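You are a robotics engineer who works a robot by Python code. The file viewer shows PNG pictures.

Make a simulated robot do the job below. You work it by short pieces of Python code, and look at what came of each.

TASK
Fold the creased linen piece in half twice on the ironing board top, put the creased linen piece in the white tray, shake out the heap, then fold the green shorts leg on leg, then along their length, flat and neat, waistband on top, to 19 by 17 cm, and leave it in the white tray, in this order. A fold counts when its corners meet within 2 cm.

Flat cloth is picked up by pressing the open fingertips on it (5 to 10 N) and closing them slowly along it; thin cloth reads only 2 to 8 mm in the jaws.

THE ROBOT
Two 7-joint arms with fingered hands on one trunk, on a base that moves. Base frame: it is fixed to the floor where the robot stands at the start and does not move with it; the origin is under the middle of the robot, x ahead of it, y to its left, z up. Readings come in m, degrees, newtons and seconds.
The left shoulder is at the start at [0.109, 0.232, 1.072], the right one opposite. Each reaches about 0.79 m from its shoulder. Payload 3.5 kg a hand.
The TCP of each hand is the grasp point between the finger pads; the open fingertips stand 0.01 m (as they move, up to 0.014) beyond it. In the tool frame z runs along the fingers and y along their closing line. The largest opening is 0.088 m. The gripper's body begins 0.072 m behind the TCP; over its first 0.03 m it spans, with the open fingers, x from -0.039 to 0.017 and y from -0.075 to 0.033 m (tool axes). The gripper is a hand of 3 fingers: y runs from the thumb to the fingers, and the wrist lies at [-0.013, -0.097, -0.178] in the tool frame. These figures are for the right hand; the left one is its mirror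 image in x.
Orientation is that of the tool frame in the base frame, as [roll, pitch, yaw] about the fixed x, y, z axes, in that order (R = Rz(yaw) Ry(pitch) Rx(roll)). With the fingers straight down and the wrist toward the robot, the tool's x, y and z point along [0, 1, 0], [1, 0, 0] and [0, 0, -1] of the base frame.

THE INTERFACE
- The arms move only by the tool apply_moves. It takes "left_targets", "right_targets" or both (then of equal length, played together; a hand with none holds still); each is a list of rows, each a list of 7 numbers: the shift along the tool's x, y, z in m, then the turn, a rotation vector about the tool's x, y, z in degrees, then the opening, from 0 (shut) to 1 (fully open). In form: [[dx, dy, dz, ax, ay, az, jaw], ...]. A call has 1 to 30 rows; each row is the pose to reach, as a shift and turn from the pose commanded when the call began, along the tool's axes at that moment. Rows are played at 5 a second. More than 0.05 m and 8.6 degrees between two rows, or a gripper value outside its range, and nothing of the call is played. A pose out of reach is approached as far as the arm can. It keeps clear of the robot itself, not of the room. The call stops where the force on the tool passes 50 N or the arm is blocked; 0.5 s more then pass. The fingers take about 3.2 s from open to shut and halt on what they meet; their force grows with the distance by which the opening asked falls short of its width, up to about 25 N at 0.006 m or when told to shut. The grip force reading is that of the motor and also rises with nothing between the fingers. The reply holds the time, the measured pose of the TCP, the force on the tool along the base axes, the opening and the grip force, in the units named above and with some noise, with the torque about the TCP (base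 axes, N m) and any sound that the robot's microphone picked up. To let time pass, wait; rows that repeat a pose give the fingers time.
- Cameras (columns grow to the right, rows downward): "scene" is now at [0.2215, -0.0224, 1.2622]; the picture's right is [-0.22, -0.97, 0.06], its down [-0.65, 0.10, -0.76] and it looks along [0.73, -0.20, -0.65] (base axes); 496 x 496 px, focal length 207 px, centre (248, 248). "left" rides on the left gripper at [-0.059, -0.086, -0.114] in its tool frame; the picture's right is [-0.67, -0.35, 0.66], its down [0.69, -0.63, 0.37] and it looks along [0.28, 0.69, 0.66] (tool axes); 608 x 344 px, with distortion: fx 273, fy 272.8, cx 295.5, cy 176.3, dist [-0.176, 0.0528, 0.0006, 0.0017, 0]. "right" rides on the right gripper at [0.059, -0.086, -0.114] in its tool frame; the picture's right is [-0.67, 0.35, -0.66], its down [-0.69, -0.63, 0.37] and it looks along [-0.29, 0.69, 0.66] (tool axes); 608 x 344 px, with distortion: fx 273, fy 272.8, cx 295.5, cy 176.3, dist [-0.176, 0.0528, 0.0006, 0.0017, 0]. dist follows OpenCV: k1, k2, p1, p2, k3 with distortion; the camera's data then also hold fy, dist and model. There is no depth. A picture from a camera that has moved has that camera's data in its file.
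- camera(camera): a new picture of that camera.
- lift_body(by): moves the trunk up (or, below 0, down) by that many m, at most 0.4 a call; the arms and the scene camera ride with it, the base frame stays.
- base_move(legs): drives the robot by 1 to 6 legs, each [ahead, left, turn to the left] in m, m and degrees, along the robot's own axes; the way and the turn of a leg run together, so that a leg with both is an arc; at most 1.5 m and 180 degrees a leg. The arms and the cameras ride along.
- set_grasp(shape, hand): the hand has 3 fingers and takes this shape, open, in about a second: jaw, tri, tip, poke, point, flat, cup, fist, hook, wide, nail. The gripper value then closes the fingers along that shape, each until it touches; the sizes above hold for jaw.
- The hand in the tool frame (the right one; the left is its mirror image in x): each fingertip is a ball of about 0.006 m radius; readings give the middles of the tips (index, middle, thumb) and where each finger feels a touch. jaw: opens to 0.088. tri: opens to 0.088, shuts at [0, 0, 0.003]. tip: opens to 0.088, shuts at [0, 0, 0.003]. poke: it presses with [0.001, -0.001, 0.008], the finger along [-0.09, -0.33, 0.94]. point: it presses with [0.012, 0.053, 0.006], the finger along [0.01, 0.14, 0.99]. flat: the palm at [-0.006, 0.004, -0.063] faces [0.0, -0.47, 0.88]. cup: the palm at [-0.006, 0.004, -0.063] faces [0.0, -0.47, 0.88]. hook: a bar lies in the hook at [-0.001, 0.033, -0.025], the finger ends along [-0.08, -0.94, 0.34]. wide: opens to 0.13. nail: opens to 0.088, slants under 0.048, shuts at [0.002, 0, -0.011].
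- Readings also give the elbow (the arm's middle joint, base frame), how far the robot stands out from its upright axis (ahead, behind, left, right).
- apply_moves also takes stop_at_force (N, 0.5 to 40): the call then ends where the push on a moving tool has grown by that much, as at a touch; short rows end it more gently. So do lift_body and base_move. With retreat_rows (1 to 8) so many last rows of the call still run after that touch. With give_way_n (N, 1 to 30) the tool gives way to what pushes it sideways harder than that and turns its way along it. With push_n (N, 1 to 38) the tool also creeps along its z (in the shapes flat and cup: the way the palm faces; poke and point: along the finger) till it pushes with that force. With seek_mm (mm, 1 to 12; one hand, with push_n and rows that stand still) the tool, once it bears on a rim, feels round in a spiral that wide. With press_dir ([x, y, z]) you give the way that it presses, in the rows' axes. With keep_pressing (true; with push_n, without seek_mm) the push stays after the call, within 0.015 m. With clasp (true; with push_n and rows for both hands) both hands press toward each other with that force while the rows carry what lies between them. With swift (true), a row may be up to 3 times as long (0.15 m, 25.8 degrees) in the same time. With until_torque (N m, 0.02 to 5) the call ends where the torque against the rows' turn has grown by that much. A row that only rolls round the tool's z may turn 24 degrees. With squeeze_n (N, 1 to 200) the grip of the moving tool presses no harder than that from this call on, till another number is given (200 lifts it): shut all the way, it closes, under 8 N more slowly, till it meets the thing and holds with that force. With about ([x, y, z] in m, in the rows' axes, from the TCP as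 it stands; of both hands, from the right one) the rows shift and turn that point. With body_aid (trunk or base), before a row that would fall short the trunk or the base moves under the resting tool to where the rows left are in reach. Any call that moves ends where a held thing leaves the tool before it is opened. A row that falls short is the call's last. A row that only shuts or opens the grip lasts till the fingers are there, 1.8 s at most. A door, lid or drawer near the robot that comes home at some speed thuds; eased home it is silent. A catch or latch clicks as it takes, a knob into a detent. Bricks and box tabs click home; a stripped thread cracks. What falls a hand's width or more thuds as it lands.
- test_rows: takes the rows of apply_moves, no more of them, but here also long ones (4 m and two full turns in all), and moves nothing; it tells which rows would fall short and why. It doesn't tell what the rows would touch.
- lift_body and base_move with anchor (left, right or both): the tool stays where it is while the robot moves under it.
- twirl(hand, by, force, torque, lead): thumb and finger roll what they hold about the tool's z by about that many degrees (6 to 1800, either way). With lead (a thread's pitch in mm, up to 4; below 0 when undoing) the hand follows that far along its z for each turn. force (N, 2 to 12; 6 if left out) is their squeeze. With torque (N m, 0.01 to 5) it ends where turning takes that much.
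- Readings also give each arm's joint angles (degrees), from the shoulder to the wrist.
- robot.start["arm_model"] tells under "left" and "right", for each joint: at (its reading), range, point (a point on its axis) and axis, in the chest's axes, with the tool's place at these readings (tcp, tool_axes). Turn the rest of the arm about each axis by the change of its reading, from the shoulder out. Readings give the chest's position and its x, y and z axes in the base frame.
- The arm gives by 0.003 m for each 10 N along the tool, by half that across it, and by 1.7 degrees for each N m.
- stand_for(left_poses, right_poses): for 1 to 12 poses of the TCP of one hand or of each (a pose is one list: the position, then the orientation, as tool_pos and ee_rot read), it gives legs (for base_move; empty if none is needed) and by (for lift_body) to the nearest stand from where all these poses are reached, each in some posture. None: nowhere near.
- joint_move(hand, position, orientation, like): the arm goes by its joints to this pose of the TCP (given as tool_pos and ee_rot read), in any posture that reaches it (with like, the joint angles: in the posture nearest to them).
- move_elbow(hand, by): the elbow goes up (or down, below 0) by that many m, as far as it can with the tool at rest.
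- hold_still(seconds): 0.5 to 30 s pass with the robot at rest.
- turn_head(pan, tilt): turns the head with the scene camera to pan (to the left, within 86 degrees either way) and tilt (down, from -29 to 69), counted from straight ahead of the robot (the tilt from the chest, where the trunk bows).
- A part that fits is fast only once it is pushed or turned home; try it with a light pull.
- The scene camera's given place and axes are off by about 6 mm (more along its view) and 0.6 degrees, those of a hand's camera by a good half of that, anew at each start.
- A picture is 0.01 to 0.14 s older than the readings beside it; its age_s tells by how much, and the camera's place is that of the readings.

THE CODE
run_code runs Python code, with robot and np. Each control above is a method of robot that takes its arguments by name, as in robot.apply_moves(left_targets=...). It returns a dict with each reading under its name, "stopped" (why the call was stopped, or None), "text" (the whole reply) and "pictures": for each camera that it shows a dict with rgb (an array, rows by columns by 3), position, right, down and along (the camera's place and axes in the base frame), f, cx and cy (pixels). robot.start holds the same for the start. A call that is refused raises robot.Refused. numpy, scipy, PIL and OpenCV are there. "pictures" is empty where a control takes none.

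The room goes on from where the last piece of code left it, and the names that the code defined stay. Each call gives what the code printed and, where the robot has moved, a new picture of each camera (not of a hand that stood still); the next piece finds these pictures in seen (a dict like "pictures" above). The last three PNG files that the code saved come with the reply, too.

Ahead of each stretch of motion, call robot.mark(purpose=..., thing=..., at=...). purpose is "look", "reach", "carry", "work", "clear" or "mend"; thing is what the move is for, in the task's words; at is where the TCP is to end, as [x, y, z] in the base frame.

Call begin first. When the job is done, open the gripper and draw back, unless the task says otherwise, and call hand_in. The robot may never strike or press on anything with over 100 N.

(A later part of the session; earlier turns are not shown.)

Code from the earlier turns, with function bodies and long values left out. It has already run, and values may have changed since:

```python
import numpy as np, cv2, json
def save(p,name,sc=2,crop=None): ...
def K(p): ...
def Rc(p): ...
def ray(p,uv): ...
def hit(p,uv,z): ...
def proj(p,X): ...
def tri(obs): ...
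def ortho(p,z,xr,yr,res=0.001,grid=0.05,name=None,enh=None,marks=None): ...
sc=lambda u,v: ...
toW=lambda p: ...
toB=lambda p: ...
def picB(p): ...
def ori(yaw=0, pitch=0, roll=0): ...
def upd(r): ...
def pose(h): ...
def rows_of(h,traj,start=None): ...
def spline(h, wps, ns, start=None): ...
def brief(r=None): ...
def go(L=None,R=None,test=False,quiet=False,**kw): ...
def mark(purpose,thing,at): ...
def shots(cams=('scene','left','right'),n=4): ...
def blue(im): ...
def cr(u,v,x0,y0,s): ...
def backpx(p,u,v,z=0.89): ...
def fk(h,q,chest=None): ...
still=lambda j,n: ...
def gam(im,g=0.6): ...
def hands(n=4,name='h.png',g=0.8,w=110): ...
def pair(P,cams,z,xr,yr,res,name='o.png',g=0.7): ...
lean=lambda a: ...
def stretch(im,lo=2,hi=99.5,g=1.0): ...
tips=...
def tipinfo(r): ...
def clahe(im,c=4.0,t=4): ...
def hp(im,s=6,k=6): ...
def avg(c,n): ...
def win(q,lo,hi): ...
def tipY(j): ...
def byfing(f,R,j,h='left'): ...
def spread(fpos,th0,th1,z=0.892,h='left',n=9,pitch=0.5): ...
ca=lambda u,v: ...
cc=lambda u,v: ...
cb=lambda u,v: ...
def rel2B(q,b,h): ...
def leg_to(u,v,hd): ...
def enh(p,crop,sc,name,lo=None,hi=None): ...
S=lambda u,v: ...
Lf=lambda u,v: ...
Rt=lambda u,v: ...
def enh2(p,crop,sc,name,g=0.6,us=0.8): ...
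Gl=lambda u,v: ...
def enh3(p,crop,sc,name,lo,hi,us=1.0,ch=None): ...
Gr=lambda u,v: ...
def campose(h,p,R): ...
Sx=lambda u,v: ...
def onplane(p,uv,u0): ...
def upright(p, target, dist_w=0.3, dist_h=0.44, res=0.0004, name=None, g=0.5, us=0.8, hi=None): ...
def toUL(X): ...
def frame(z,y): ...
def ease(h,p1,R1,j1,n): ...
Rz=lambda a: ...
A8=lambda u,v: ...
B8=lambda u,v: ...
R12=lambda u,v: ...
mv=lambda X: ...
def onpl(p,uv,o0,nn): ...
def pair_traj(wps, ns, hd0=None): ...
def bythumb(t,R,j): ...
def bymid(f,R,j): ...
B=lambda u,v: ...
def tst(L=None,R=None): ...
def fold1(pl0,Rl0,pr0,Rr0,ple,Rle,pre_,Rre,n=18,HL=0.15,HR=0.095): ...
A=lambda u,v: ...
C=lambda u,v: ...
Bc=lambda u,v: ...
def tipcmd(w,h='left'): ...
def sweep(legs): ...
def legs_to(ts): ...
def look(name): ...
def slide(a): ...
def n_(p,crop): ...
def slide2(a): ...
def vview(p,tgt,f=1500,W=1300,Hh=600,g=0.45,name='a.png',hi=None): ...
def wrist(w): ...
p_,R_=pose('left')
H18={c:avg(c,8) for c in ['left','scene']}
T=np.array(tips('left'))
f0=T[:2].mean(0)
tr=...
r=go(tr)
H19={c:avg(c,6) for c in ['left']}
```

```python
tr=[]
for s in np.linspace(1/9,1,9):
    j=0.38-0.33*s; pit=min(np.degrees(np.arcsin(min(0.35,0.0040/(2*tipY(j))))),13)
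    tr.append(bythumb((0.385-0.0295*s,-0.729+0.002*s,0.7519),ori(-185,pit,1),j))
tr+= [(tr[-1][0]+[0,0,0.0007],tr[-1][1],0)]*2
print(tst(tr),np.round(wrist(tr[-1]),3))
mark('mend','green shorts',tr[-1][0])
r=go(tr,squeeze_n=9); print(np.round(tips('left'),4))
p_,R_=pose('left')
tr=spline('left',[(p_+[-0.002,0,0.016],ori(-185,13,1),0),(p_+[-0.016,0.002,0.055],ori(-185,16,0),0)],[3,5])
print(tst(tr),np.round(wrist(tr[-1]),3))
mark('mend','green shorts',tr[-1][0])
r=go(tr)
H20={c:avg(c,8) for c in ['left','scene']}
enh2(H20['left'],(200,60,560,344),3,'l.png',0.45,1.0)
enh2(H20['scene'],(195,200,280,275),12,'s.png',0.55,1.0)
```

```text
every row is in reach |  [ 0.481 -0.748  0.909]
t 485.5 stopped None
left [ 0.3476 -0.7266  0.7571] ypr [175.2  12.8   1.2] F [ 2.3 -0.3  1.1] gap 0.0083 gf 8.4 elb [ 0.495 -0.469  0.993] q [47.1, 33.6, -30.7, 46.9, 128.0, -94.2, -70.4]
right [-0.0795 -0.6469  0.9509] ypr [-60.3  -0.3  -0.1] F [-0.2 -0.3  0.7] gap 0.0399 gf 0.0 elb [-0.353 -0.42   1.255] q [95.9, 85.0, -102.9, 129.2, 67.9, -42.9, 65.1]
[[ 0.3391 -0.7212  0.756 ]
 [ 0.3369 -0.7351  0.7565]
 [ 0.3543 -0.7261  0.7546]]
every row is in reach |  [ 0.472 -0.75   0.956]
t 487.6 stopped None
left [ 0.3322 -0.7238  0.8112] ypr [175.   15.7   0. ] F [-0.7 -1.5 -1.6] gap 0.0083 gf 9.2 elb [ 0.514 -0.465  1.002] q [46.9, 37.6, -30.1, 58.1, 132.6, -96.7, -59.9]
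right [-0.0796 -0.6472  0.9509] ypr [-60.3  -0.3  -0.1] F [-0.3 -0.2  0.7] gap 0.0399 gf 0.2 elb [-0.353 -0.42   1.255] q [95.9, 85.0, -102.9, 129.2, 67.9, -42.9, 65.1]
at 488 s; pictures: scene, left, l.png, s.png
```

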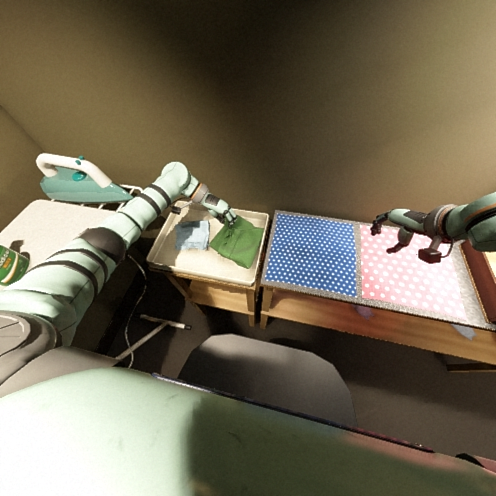

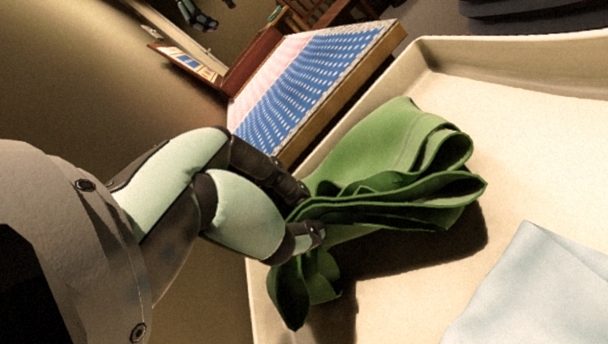

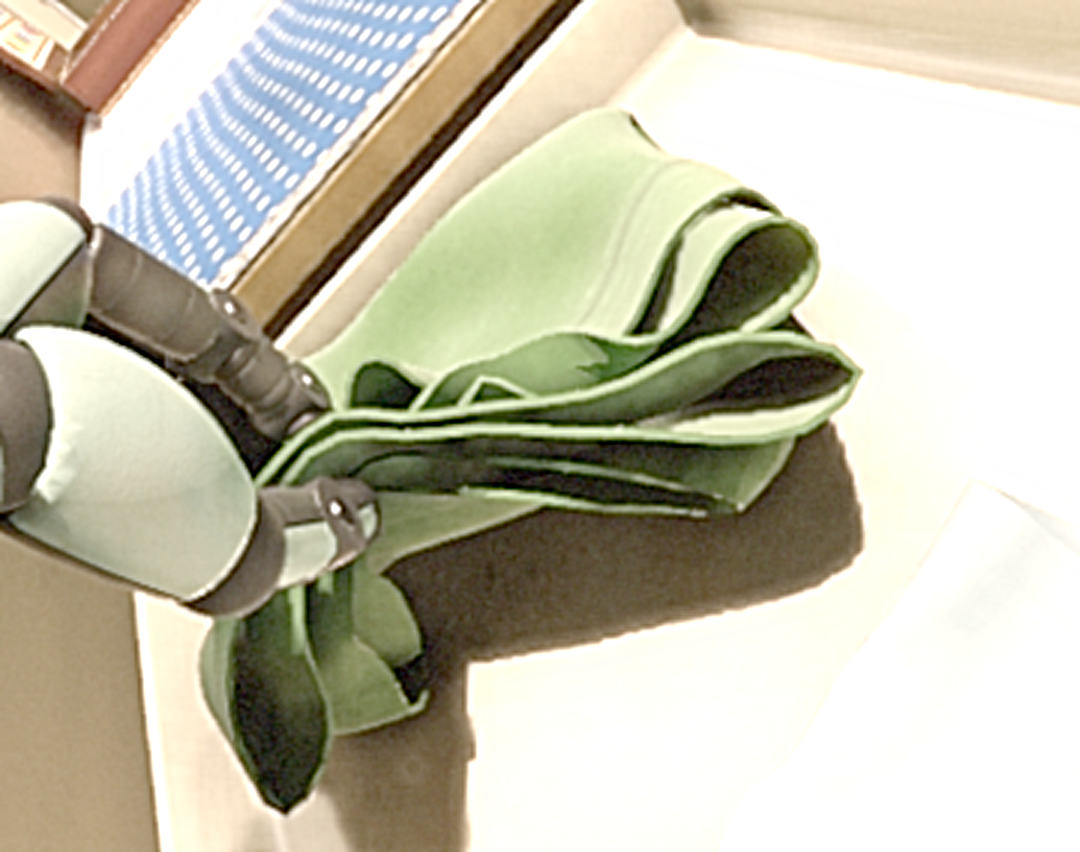

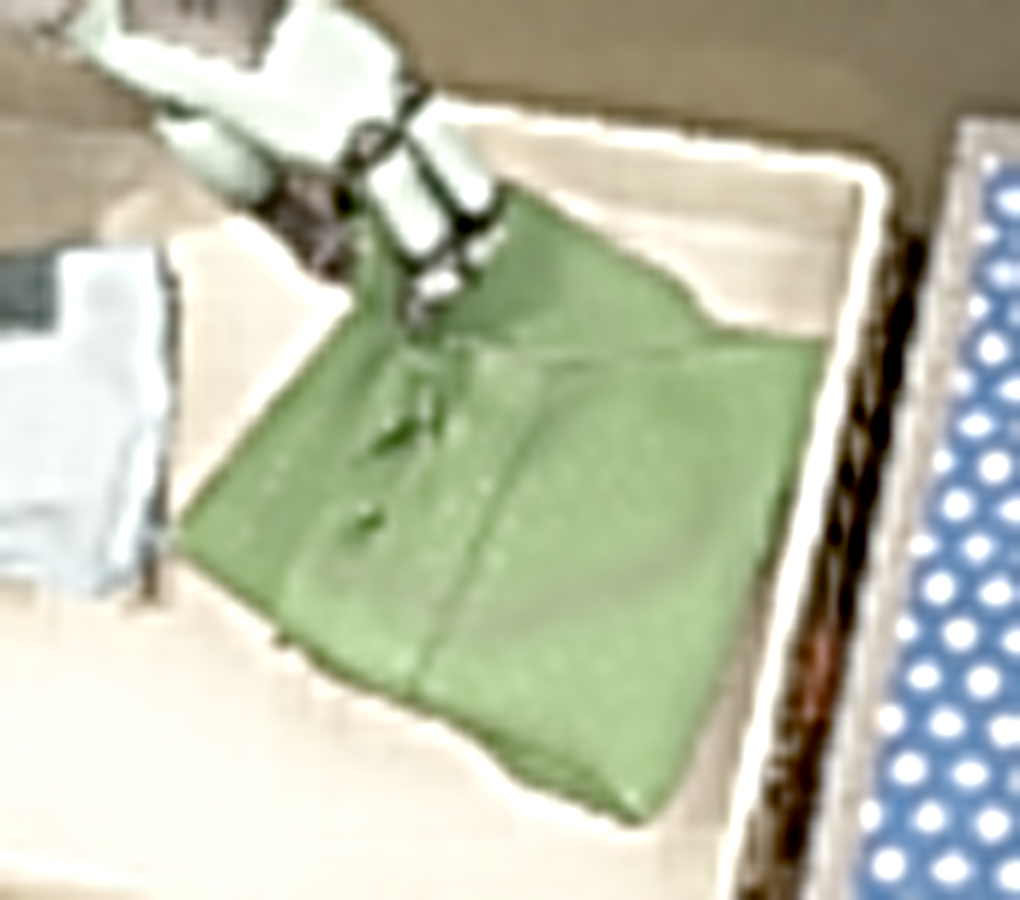

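```python
H20['left']=avg('left',16)
vr=vview(H20['left'],(0.335,-0.70,0.785),f=1100,g=0.5,hi=130,name='c.png',Hh=700)
vr2=vview(H20['left'],(0.335,-0.755,0.775),f=2200,g=0.55,hi=90,name='b.png',W=900,Hh=800)
H20['right']=avg('right',6); enh2(H20['right'],(20,0,240,70),5,'r.png',0.6,1.0)
print(H20['left']['position'])
```

```text
[ 0.44969054 -0.6748236   0.8976    ]
at 488 s; pictures: c.png, b.png, r.png
```

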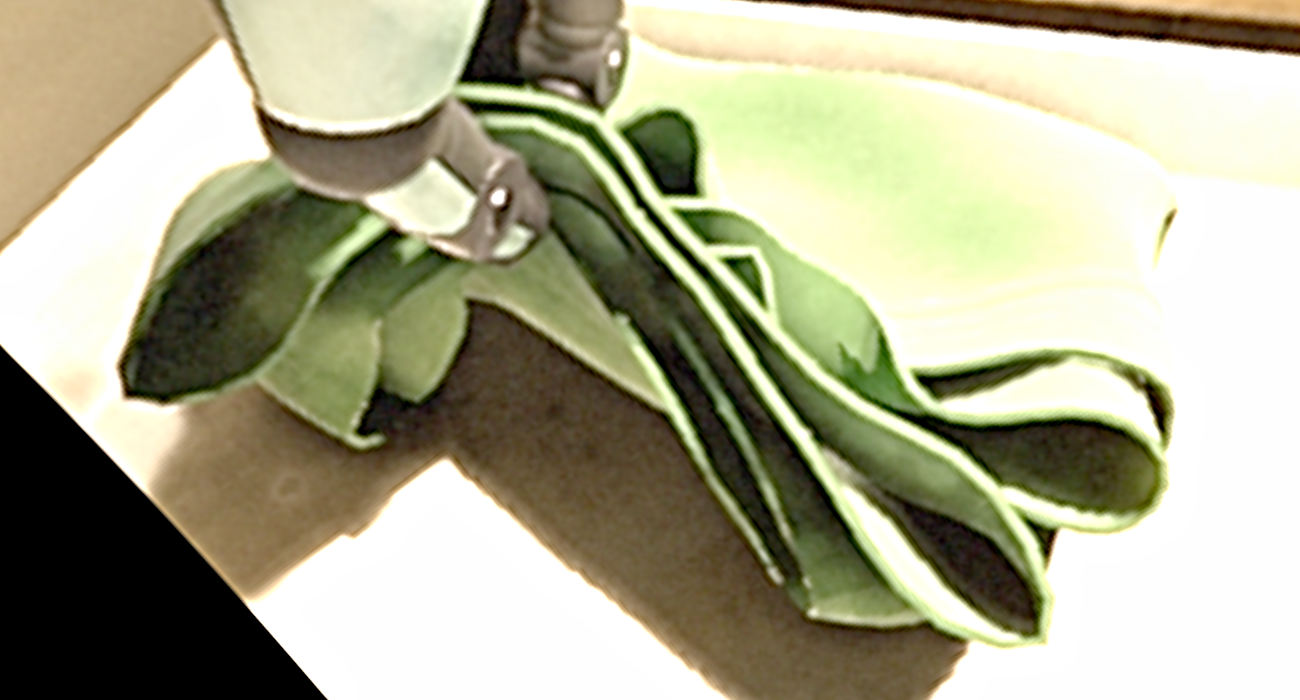

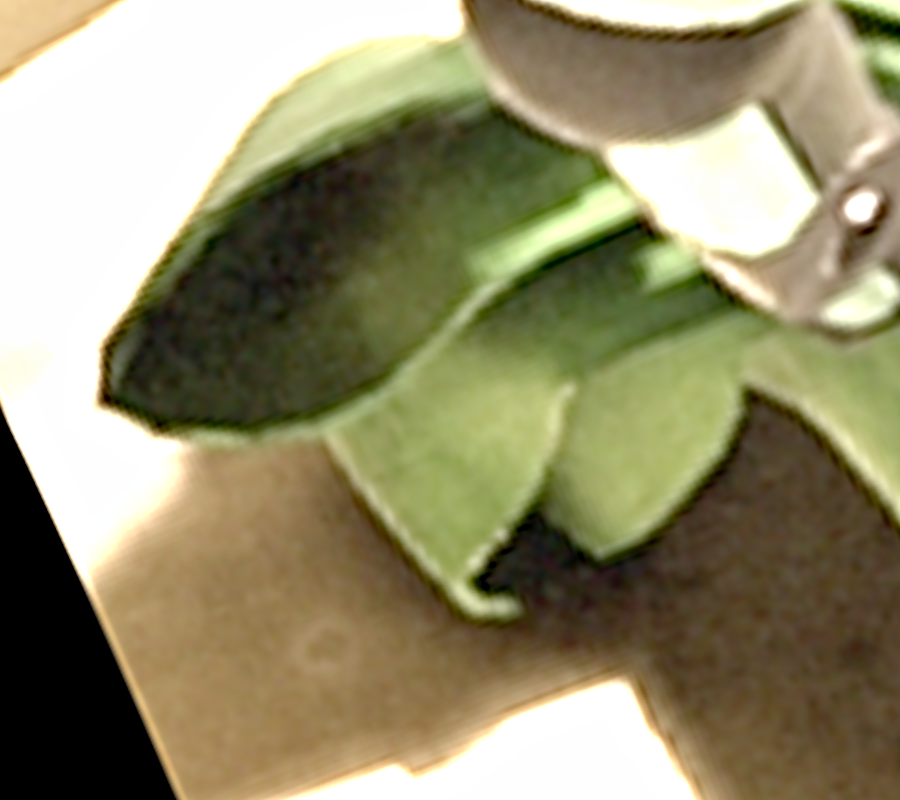

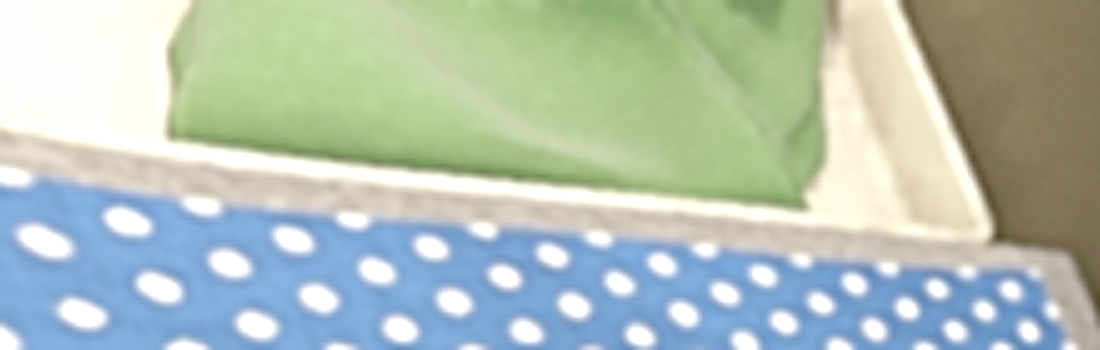

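```python
def rz(o_d,z): o,d=o_d; return np.round(o+d*(z-o[2])/d[2],3)
P=pose('left')[0]
for n,xy in {'botfar':(362,445),'topfar':(125,385),'botnear':(808,612),'topnear':(1045,635),'hem at pinch top':(480,105),'bot hem near pinch':(560,192)}.items():
    print(n,[(tuple(rz(vr(*xy),z)[:2]),z,round(float(np.linalg.norm(rz(vr(*xy),z)-P)),3)) for z in (0.748,0.76,0.77,0.78,0.79)] if 'pinch' not in n else [rz(vr(*xy),z) for z in (0.81,0.82,0.83)])
S=H20['scene']; print([np.round(hit(S,(195+178/12-3.5*0,200+535/12),z),3) for z in (0.76,0.77,0.78)])
```

```text
botfar [((np.float64(0.333), np.float64(-0.754)), 0.748, 0.07), ((np.float64(0.342), np.float64(-0.747)), 0.76, 0.057), ((np.float64(0.35), np.float64(-0.742)), 0.77, 0.048), ((np.float64(0.358), np.float64(-0.737)), 0.78, 0.043), ((np.float64(0.365), np.float64(-0.732)), 0.79, 0.04)]
topfar [((np.float64(0.328), np.float64(-0.804)), 0.748, 0.102), ((np.float64(0.338), np.float64(-0.793)), 0.76, 0.086), ((np.float64(0.346), np.float64(-0.785)), 0.77, 0.075), ((np.float64(0.354), np.float64(-0.776)), 0.78, 0.065), ((np.float64(0.362), np.float64(-0.768)), 0.79, 0.057)]
botnear [((np.float64(0.35), np.float64(-0.671)), 0.748, 0.084), ((np.float64(0.358), np.float64(-0.671)), 0.76, 0.078), ((np.float64(0.365), np.float64(-0.672)), 0.77, 0.074), ((np.float64(0.371), np.float64(-0.672)), 0.78, 0.072), ((np.float64(0.378), np.float64(-0.672)), 0.79, 0.072)]
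topnear [((np.float64(0.346), np.float64(-0.635)), 0.748, 0.11), ((np.float64(0.355), np.float64(-0.638)), 0.76, 0.102), ((np.float64(0.362), np.float64(-0.641)), 0.77, 0.097), ((np.float64(0.369), np.float64(-0.643)), 0.78, 0.094), ((np.float64(0.375), np.float64(-0.646)), 0.79, 0.091)]
hem at pinch top [array([ 0.314, -0.731,  0.81 ]), array([ 0.33 , -0.724,  0.82 ]), array([ 0.345, -0.718,  0.83 ])]
bot hem near pinch [array([ 0.333, -0.713,  0.81 ]), array([ 0.346, -0.709,  0.82 ]), array([ 0.36 , -0.704,  0.83 ])]
[array([ 0.375, -0.668,  0.76 ]), array([ 0.371, -0.662,  0.77 ]), array([ 0.367, -0.656,  0.78 ])]
at 488 s; pictures: none, as the robot has not moved
```

```python
tr=ease('left',(0.326,-0.738,0.828),ori(-180,16,22),0,6)
print(tst(tr),np.round([wrist(w)[1] for w in tr],3))
mark('mend','green shorts',tr[-1][0])
r=go(tr,squeeze_n=6)
H21={c:avg(c,10) for c in ['left','scene']}
vr=vview(H21['left'],(0.335,-0.715,0.785),f=1100,g=0.5,hi=130,name='c.png',Hh=800)
enh2(H21['scene'],(195,200,280,275),12,'s.png',0.55,1.0)
```

```text
every row is in reach |  [-0.745 -0.732 -0.716 -0.699 -0.688 -0.683]
t 489.3 stopped None
left [ 0.3255 -0.7381  0.8286] ypr [-180.    16.3   21.7] F [ 0.5 -0.  -0.5] gap 0.0043 gf 6.1 elb [ 0.541 -0.403  0.966] q [32.5, 39.5, -20.6, 81.7, 112.6, -70.8, -67.6]
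right [-0.0794 -0.6472  0.9509] ypr [-60.3  -0.3  -0.1] F [-0.2 -0.4  0.7] gap 0.0399 gf 0.1 elb [-0.352 -0.42   1.254] q [95.9, 85.0, -102.9, 129.1, 68.0, -42.8, 65.1]
at 490 s; pictures: scene, left, c.png, s.png
```

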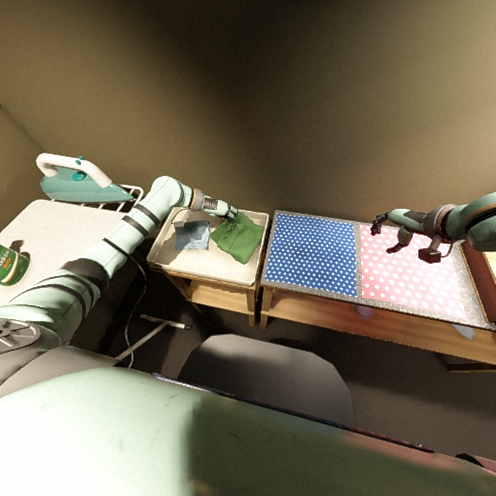

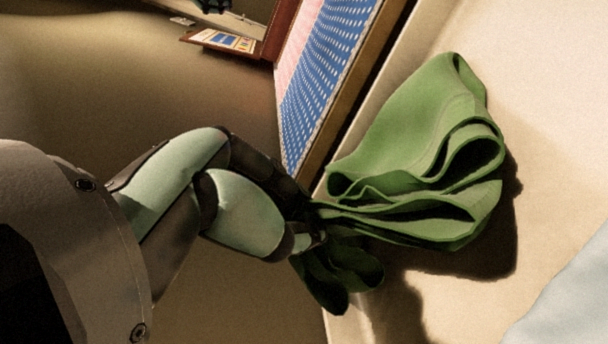

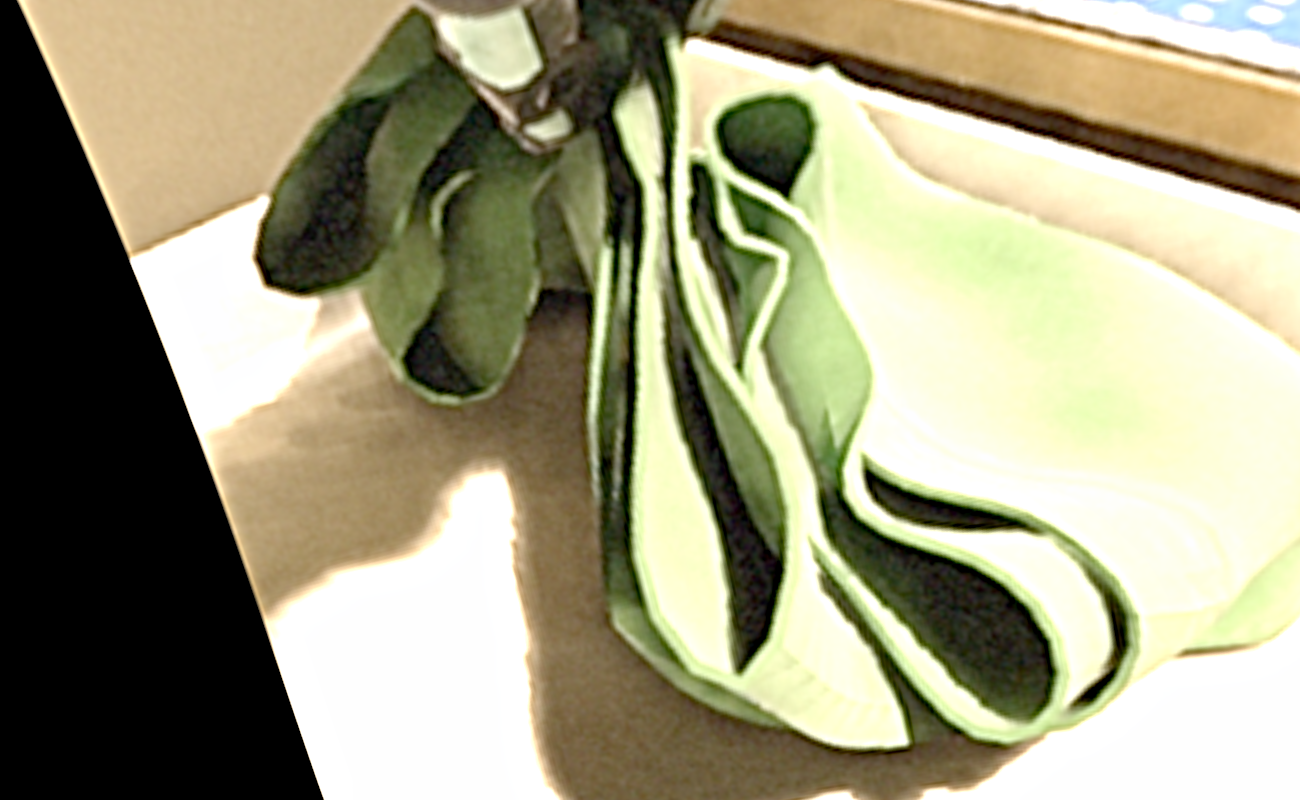

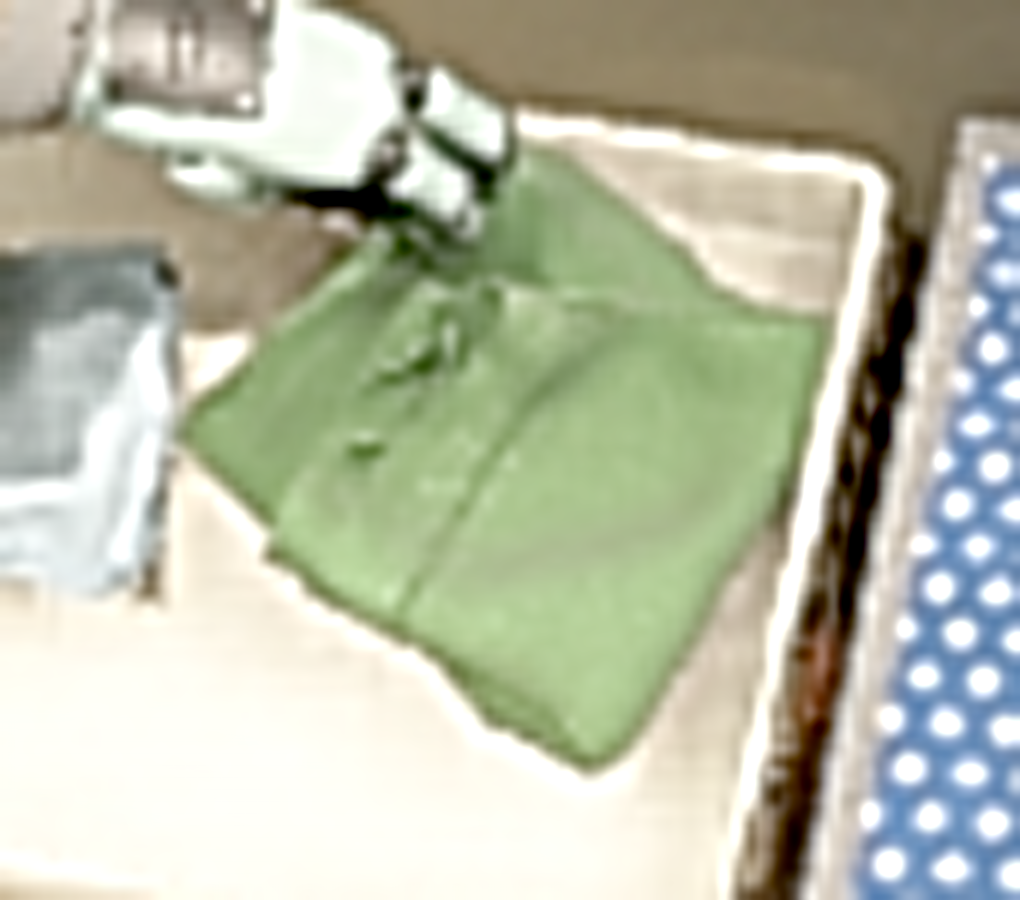

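```python
tr=spline('left',[((0.332,-0.738,0.812),ori(-180,15,22),0),((0.341,-0.722,0.796),ori(-180,14,16),0),((0.347,-0.705,0.778),ori(-180,13,6),0)],[3,4,4])
print(tst(tr),np.round([wrist(w)[1] for w in tr],3))
mark('mend','green shorts',tr[-1][0])
r=go(tr)
H22={c:avg(c,10) for c in ['left','scene']}
vr=vview(H22['left'],(0.345,-0.70,0.765),f=900,g=0.5,hi=130,name='c.png',Hh=700)
enh2(H22['scene'],(195,200,280,275),12,'s.png',0.55,1.0)
```

```text
every row is in reach |  [-0.684 -0.684 -0.683 -0.686 -0.686 -0.686 -0.685 -0.689 -0.692 -0.696
 -0.699]
t 492.5 stopped None
left [ 0.3478 -0.7058  0.7776] ypr [179.9  13.    6.1] F [-0.1 -1.3 -1.3] gap 0.0043 gf 5.7 elb [ 0.538 -0.418  0.975] q [35.9, 40.0, -26.6, 70.3, 121.2, -83.1, -63.4]
right [-0.0794 -0.6472  0.9509] ypr [-60.3  -0.3  -0.1] F [-0.2 -0.4  0.7] gap 0.0399 gf 0.1 elb [-0.353 -0.42   1.255] q [95.9, 85.0, -102.9, 129.2, 67.9, -42.9, 65.1]
at 493 s; pictures: scene, left, c.png, s.png
```

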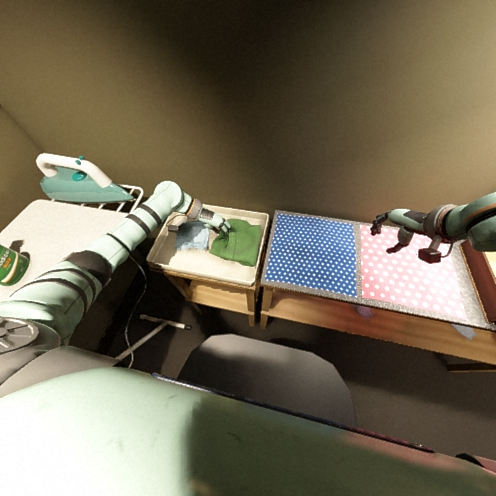

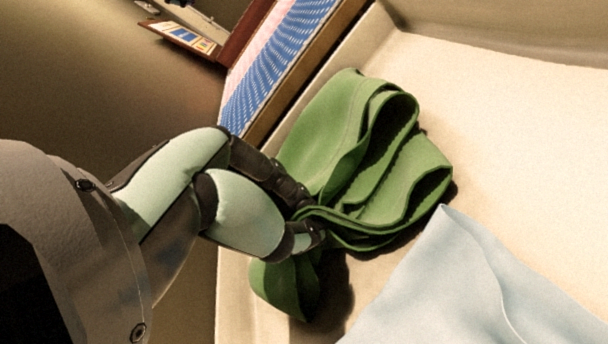

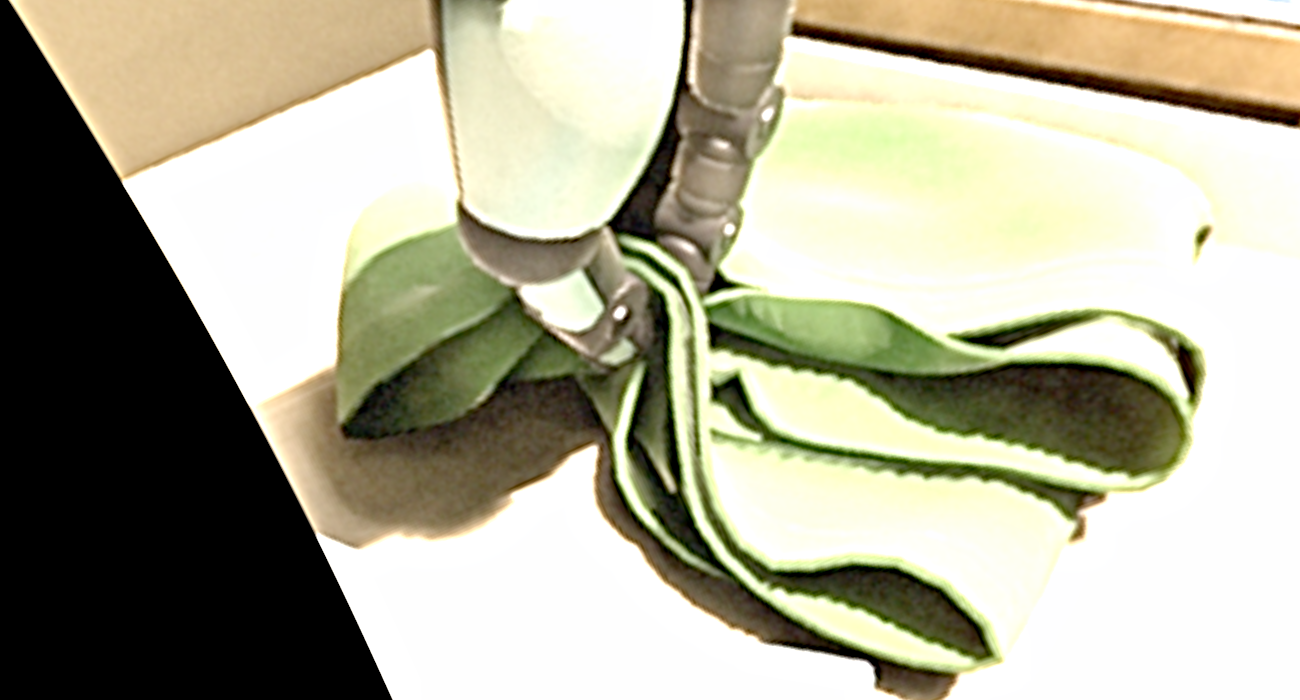

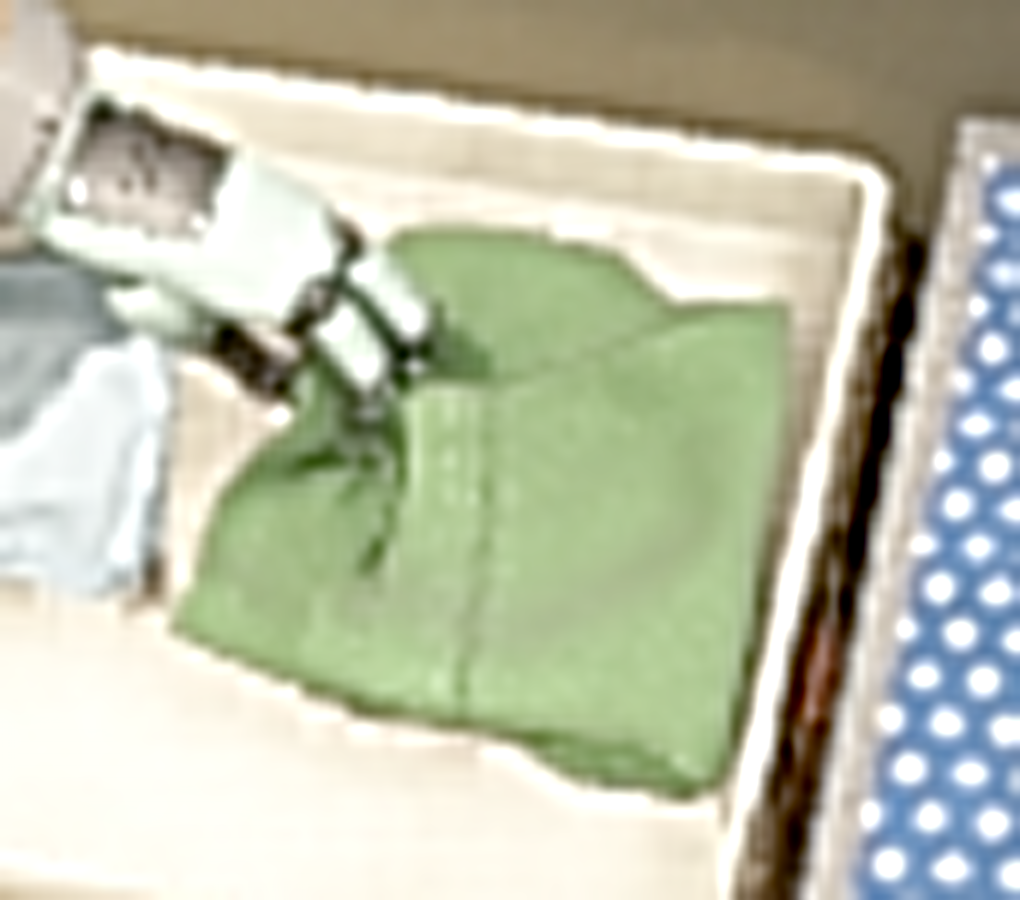

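```python
H22['left']=avg('left',20)
for n,xy in {'bot edge r':(575,375),'bot edge l':(505,381),'topfar':(345,435),'topnear':(1000,660),'bot near vanish':(720,570)}.items():
    print(n,[rz(vr(*xy),z) for z in (0.748,0.756,0.765)])
vr2=vview(H22['left'],(0.345,-0.735,0.757),f=2200,g=0.6,hi=70,name='b.png',W=1100,Hh=800)
ortho(H22['scene'],0.755,(0.18,0.46),(-0.84,-0.54),res=0.0004,grid=0.02,enh=gam,name='o.png')
```

```text
bot edge r [array([ 0.341, -0.72 ,  0.748]), array([ 0.349, -0.714,  0.756]), array([ 0.358, -0.707,  0.765])]
bot edge l [array([ 0.349, -0.731,  0.748]), array([ 0.357, -0.724,  0.756]), array([ 0.365, -0.717,  0.765])]
topfar [array([ 0.377, -0.747,  0.748]), array([ 0.383, -0.739,  0.756]), array([ 0.389, -0.73 ,  0.765])]
topnear [array([ 0.364, -0.63 ,  0.748]), array([ 0.37 , -0.63 ,  0.756]), array([ 0.377, -0.631,  0.765])]
bot near vanish [array([ 0.37 , -0.672,  0.748]), array([ 0.376, -0.67 ,  0.756]), array([ 0.383, -0.667,  0.765])]
at 493 s; pictures: b.png, o.png
```

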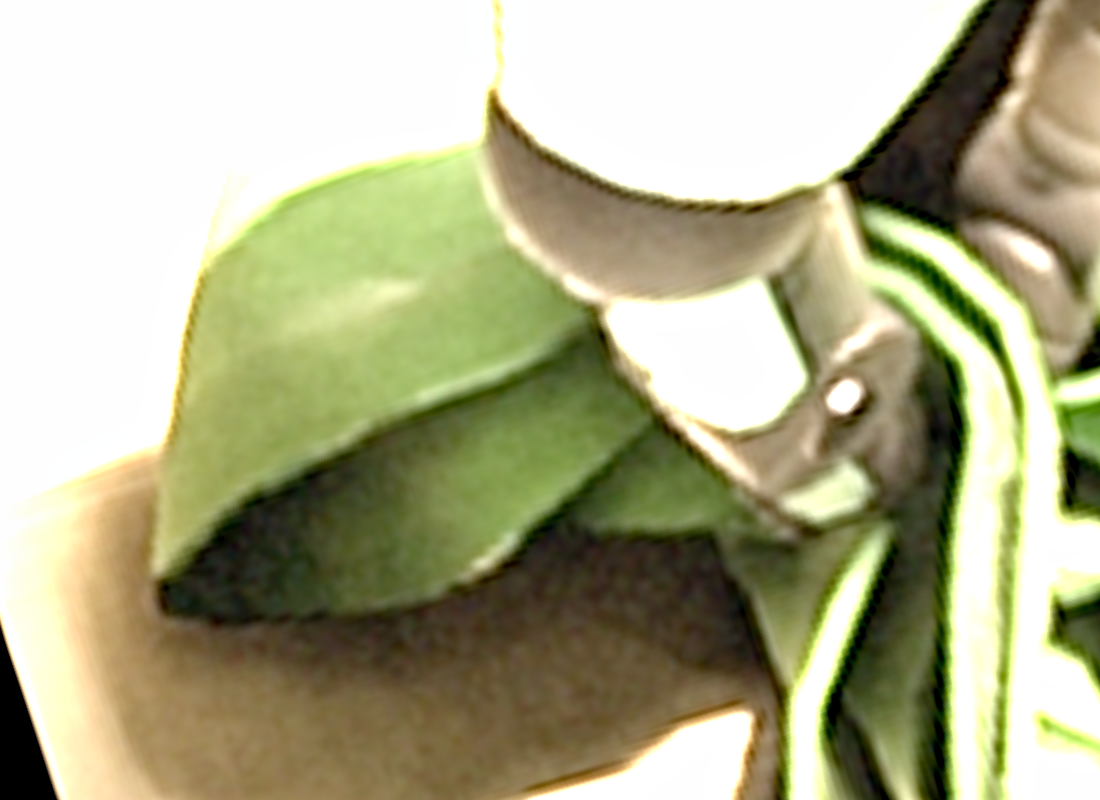

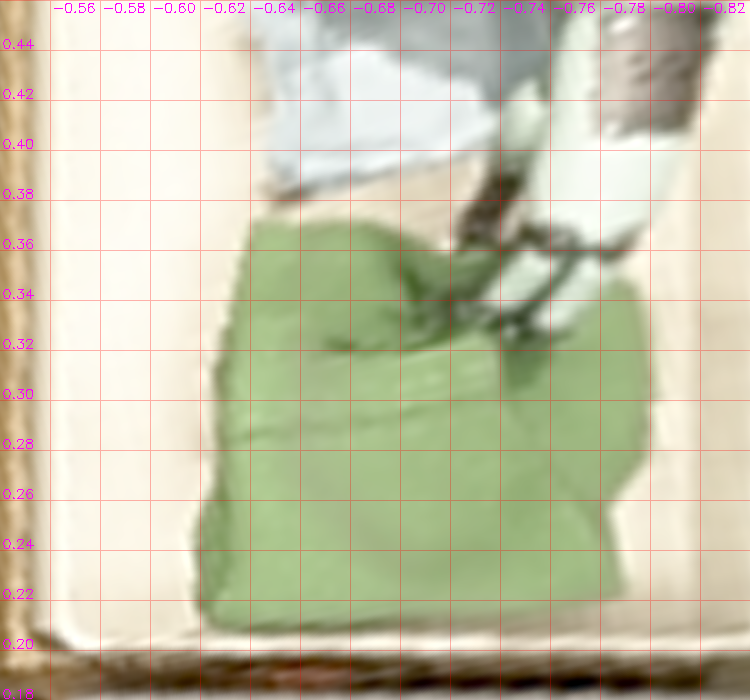

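```python
tr=spline('left',[((0.348,-0.704,0.769),ori(-187,13,4),0.06),((0.350,-0.704,0.764),ori(-192,13,3),0.13)],[3,3])
mark('mend','green shorts',tr[-1][0])
r=go(tr); T=np.array(tips('left')); print(np.round(T,4)); f0=T[:2].mean(0)
H23={c:avg(c,8) for c in ['left']}
vr=vview(H23['left'],(0.35,-0.70,0.76),f=900,g=0.5,hi=130,name='c.png',Hh=700)
```

```text
t 494.2 stopped None
left [ 0.3495 -0.7042  0.764 ] ypr [167.9  13.1   3.2] F [ 0.1 -0.  -0.3] gap 0.013 gf 0.0 elb [ 0.51  -0.455  0.987] q [43.9, 35.9, -29.9, 54.4, 129.7, -98.7, -70.6]
right [-0.0795 -0.6472  0.9508] ypr [-60.3  -0.3  -0.1] F [-0.3 -0.3  0.8] gap 0.0399 gf 0.0 elb [-0.353 -0.42   1.255] q [95.9, 85.0, -102.9, 129.2, 67.9, -42.9, 65.1]
[[ 0.3396 -0.6972  0.7638]
 [ 0.3355 -0.7104  0.7645]
 [ 0.3624 -0.7069  0.7589]]
at 494 s; pictures: scene, left, c.png
```

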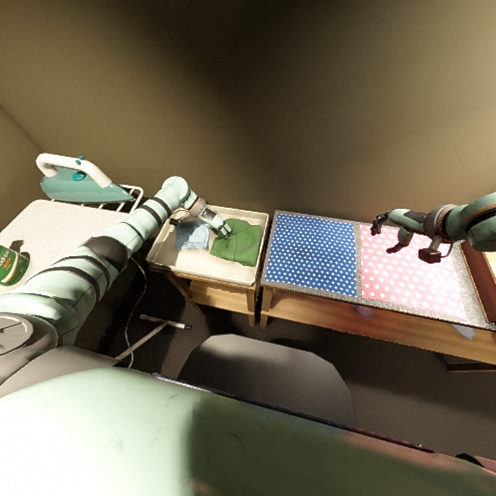

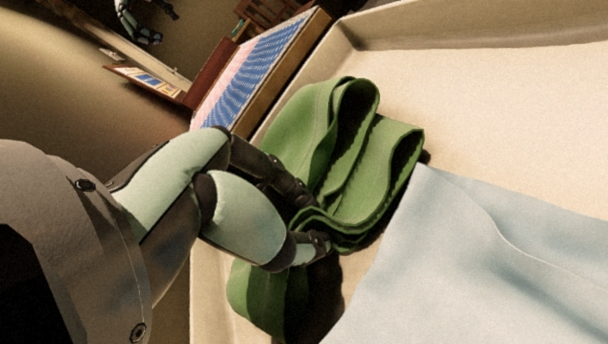

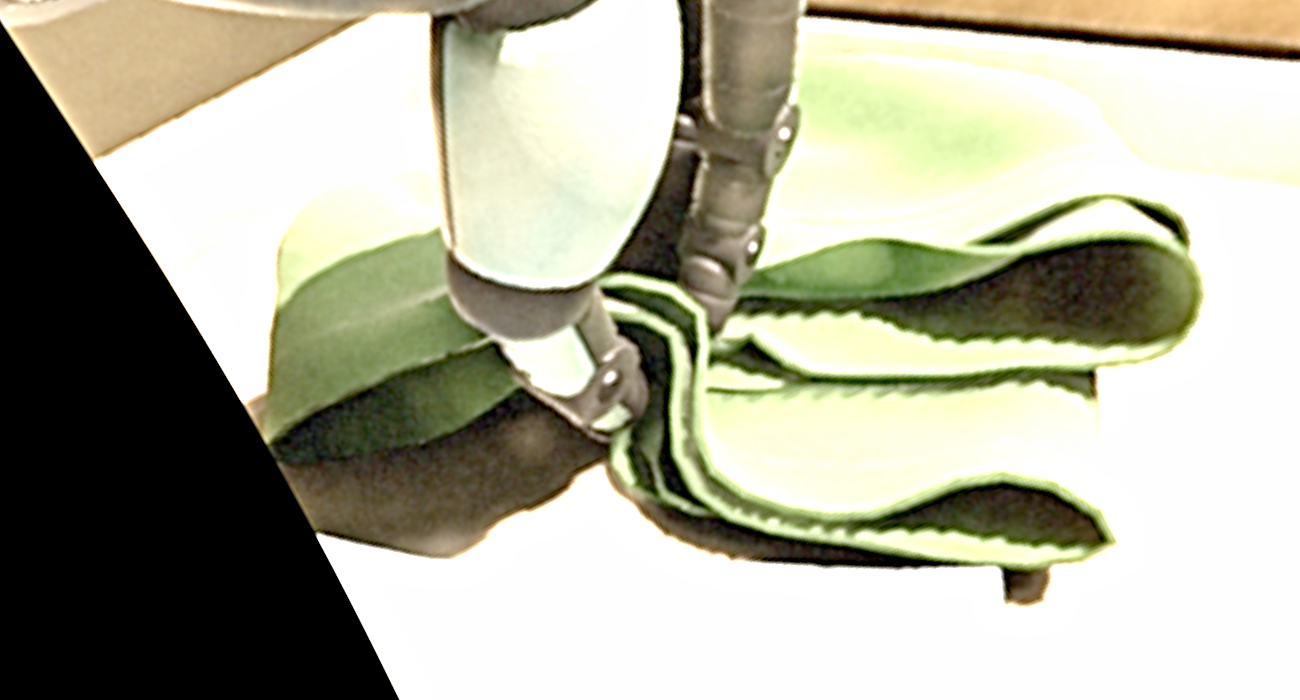

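```python
tr=spline('left',[bythumb((0.375,-0.713,0.7585),ori(-192,14,3),0.27),bythumb((0.386,-0.720,0.766),ori(-190,13,3),0.40),bythumb((0.398,-0.722,0.79),ori(-187,12,3),0.42),((0.395,-0.722,0.822),ori(-185,14,2),0.3)],[3,3,3,4])
print(tst(tr),np.round([wrist(w)[1] for w in tr],3))
mark('clear','green shorts',tr[-1][0])
r=go(tr)
look('H24')
vr=vview(H24['left'],(0.35,-0.70,0.76),f=1200,g=0.5,hi=130,name='c.png',Hh=700)
```

```text
every row is in reach |  [-0.737 -0.739 -0.741 -0.742 -0.743 -0.743 -0.742 -0.74  -0.739 -0.739
 -0.74  -0.74  -0.741]
t 497.3 stopped None
left [ 0.3956 -0.7216  0.8218] ypr [174.9  13.6   2. ] F [-0.6 -0.9  0.1] gap 0.0262 gf 0.1 elb [ 0.542 -0.453  1.013] q [45.2, 43.3, -27.1, 57.9, 135.4, -101.4, -62.0]
right [-0.0793 -0.6472  0.9509] ypr [-60.3  -0.3  -0.1] F [-0.3 -0.3  0.7] gap 0.0399 gf 0.1 elb [-0.353 -0.42   1.255] q [95.9, 85.0, -102.9, 129.2, 67.9, -42.9, 65.1]
at 497 s; pictures: scene, left, o.png, s.png, c.png
```

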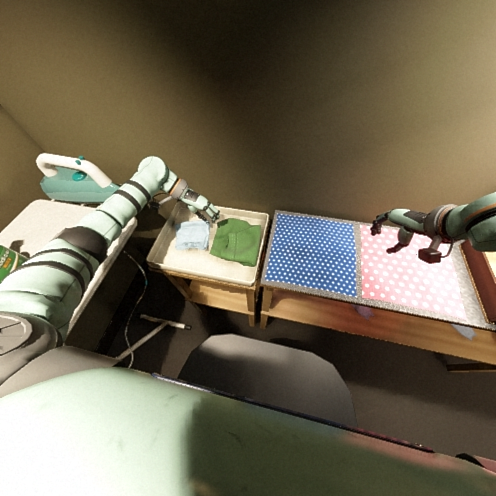

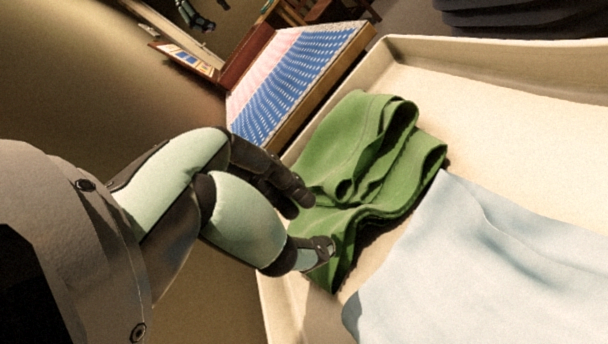

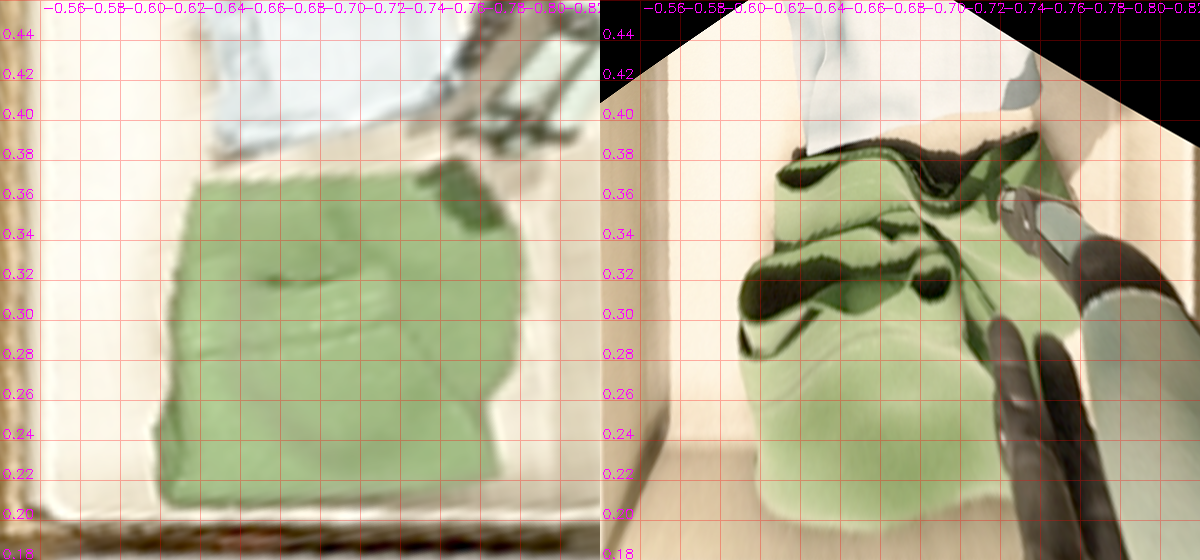

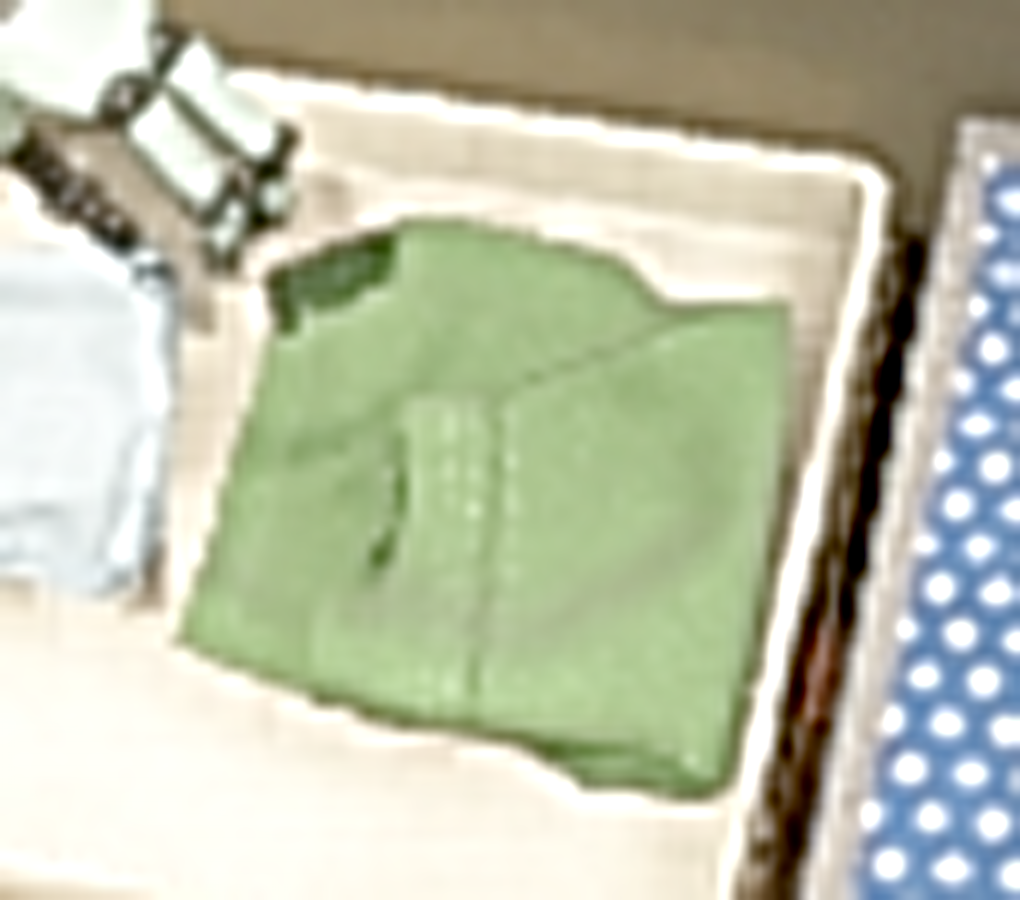

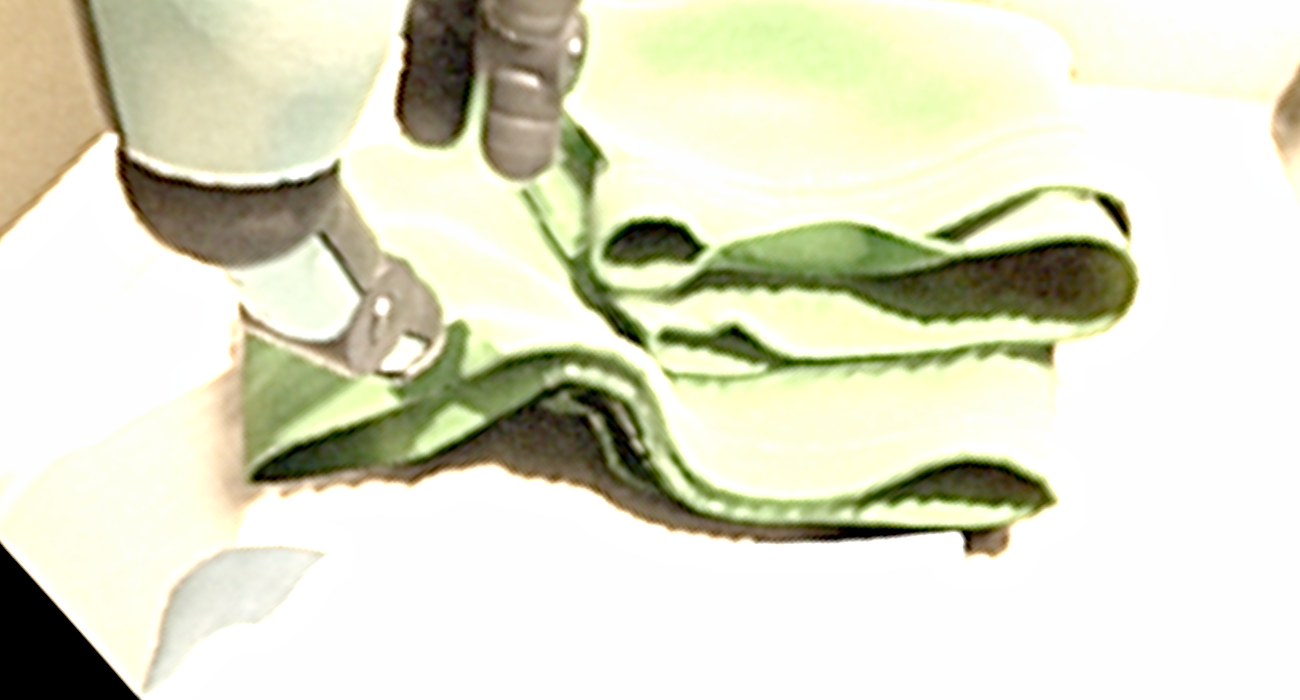

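```python
Rg=ori(-180,17,4)
tr=spline('left',[bythumb((0.393,-0.703,0.785),Rg,0.32),bythumb((0.384,-0.699,0.764),Rg,0.32),bythumb((0.371,-0.698,0.7555),Rg,0.32),bythumb((0.350,-0.700,0.7535),Rg,0.32),bythumb((0.350,-0.742,0.7535),ori(-180,17,8),0.32)],[3,3,2,3,7])
print(tst(tr),np.round([wrist(w)[1] for w in tr],3))
mark('mend','green shorts',tr[-1][0])
r=go(tr); print(np.round(tips('left'),4)); print([l for l in r['text'].split('\n') if 'touch' in l or 'leant' in l])
look('H25')
vr=vview(H25['left'],(0.35,-0.715,0.76),f=900,g=0.5,hi=130,name='c.png',Hh=700)
```

```text
every row is in reach |  [-0.726 -0.713 -0.703 -0.702 -0.7   -0.699 -0.699 -0.698 -0.699 -0.699
 -0.7   -0.701 -0.702 -0.705 -0.71  -0.716 -0.722 -0.73 ]
t 501.4 stopped None
left [ 0.33   -0.7418  0.7623] ypr [179.9  17.1   7.9] F [ 3.1 -1.9 -0.3] gap 0.0303 gf 6.0 elb [ 0.501 -0.449  0.975] q [42.1, 33.1, -25.8, 54.2, 124.0, -83.7, -73.4]
right [-0.0796 -0.6472  0.9508] ypr [-60.3  -0.3  -0.1] F [-0.5 -0.1  0.2] gap 0.0399 gf 0.0 elb [-0.353 -0.42   1.254] q [96.0, 85.1, -102.9, 129.2, 68.0, -42.9, 65.1]
[[ 0.3099 -0.7369  0.7643]
 [ 0.31   -0.7508  0.7663]
 [ 0.3504 -0.7429  0.7532]]
[]
at 501 s; pictures: scene, left, o.png, s.png, c.png
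```

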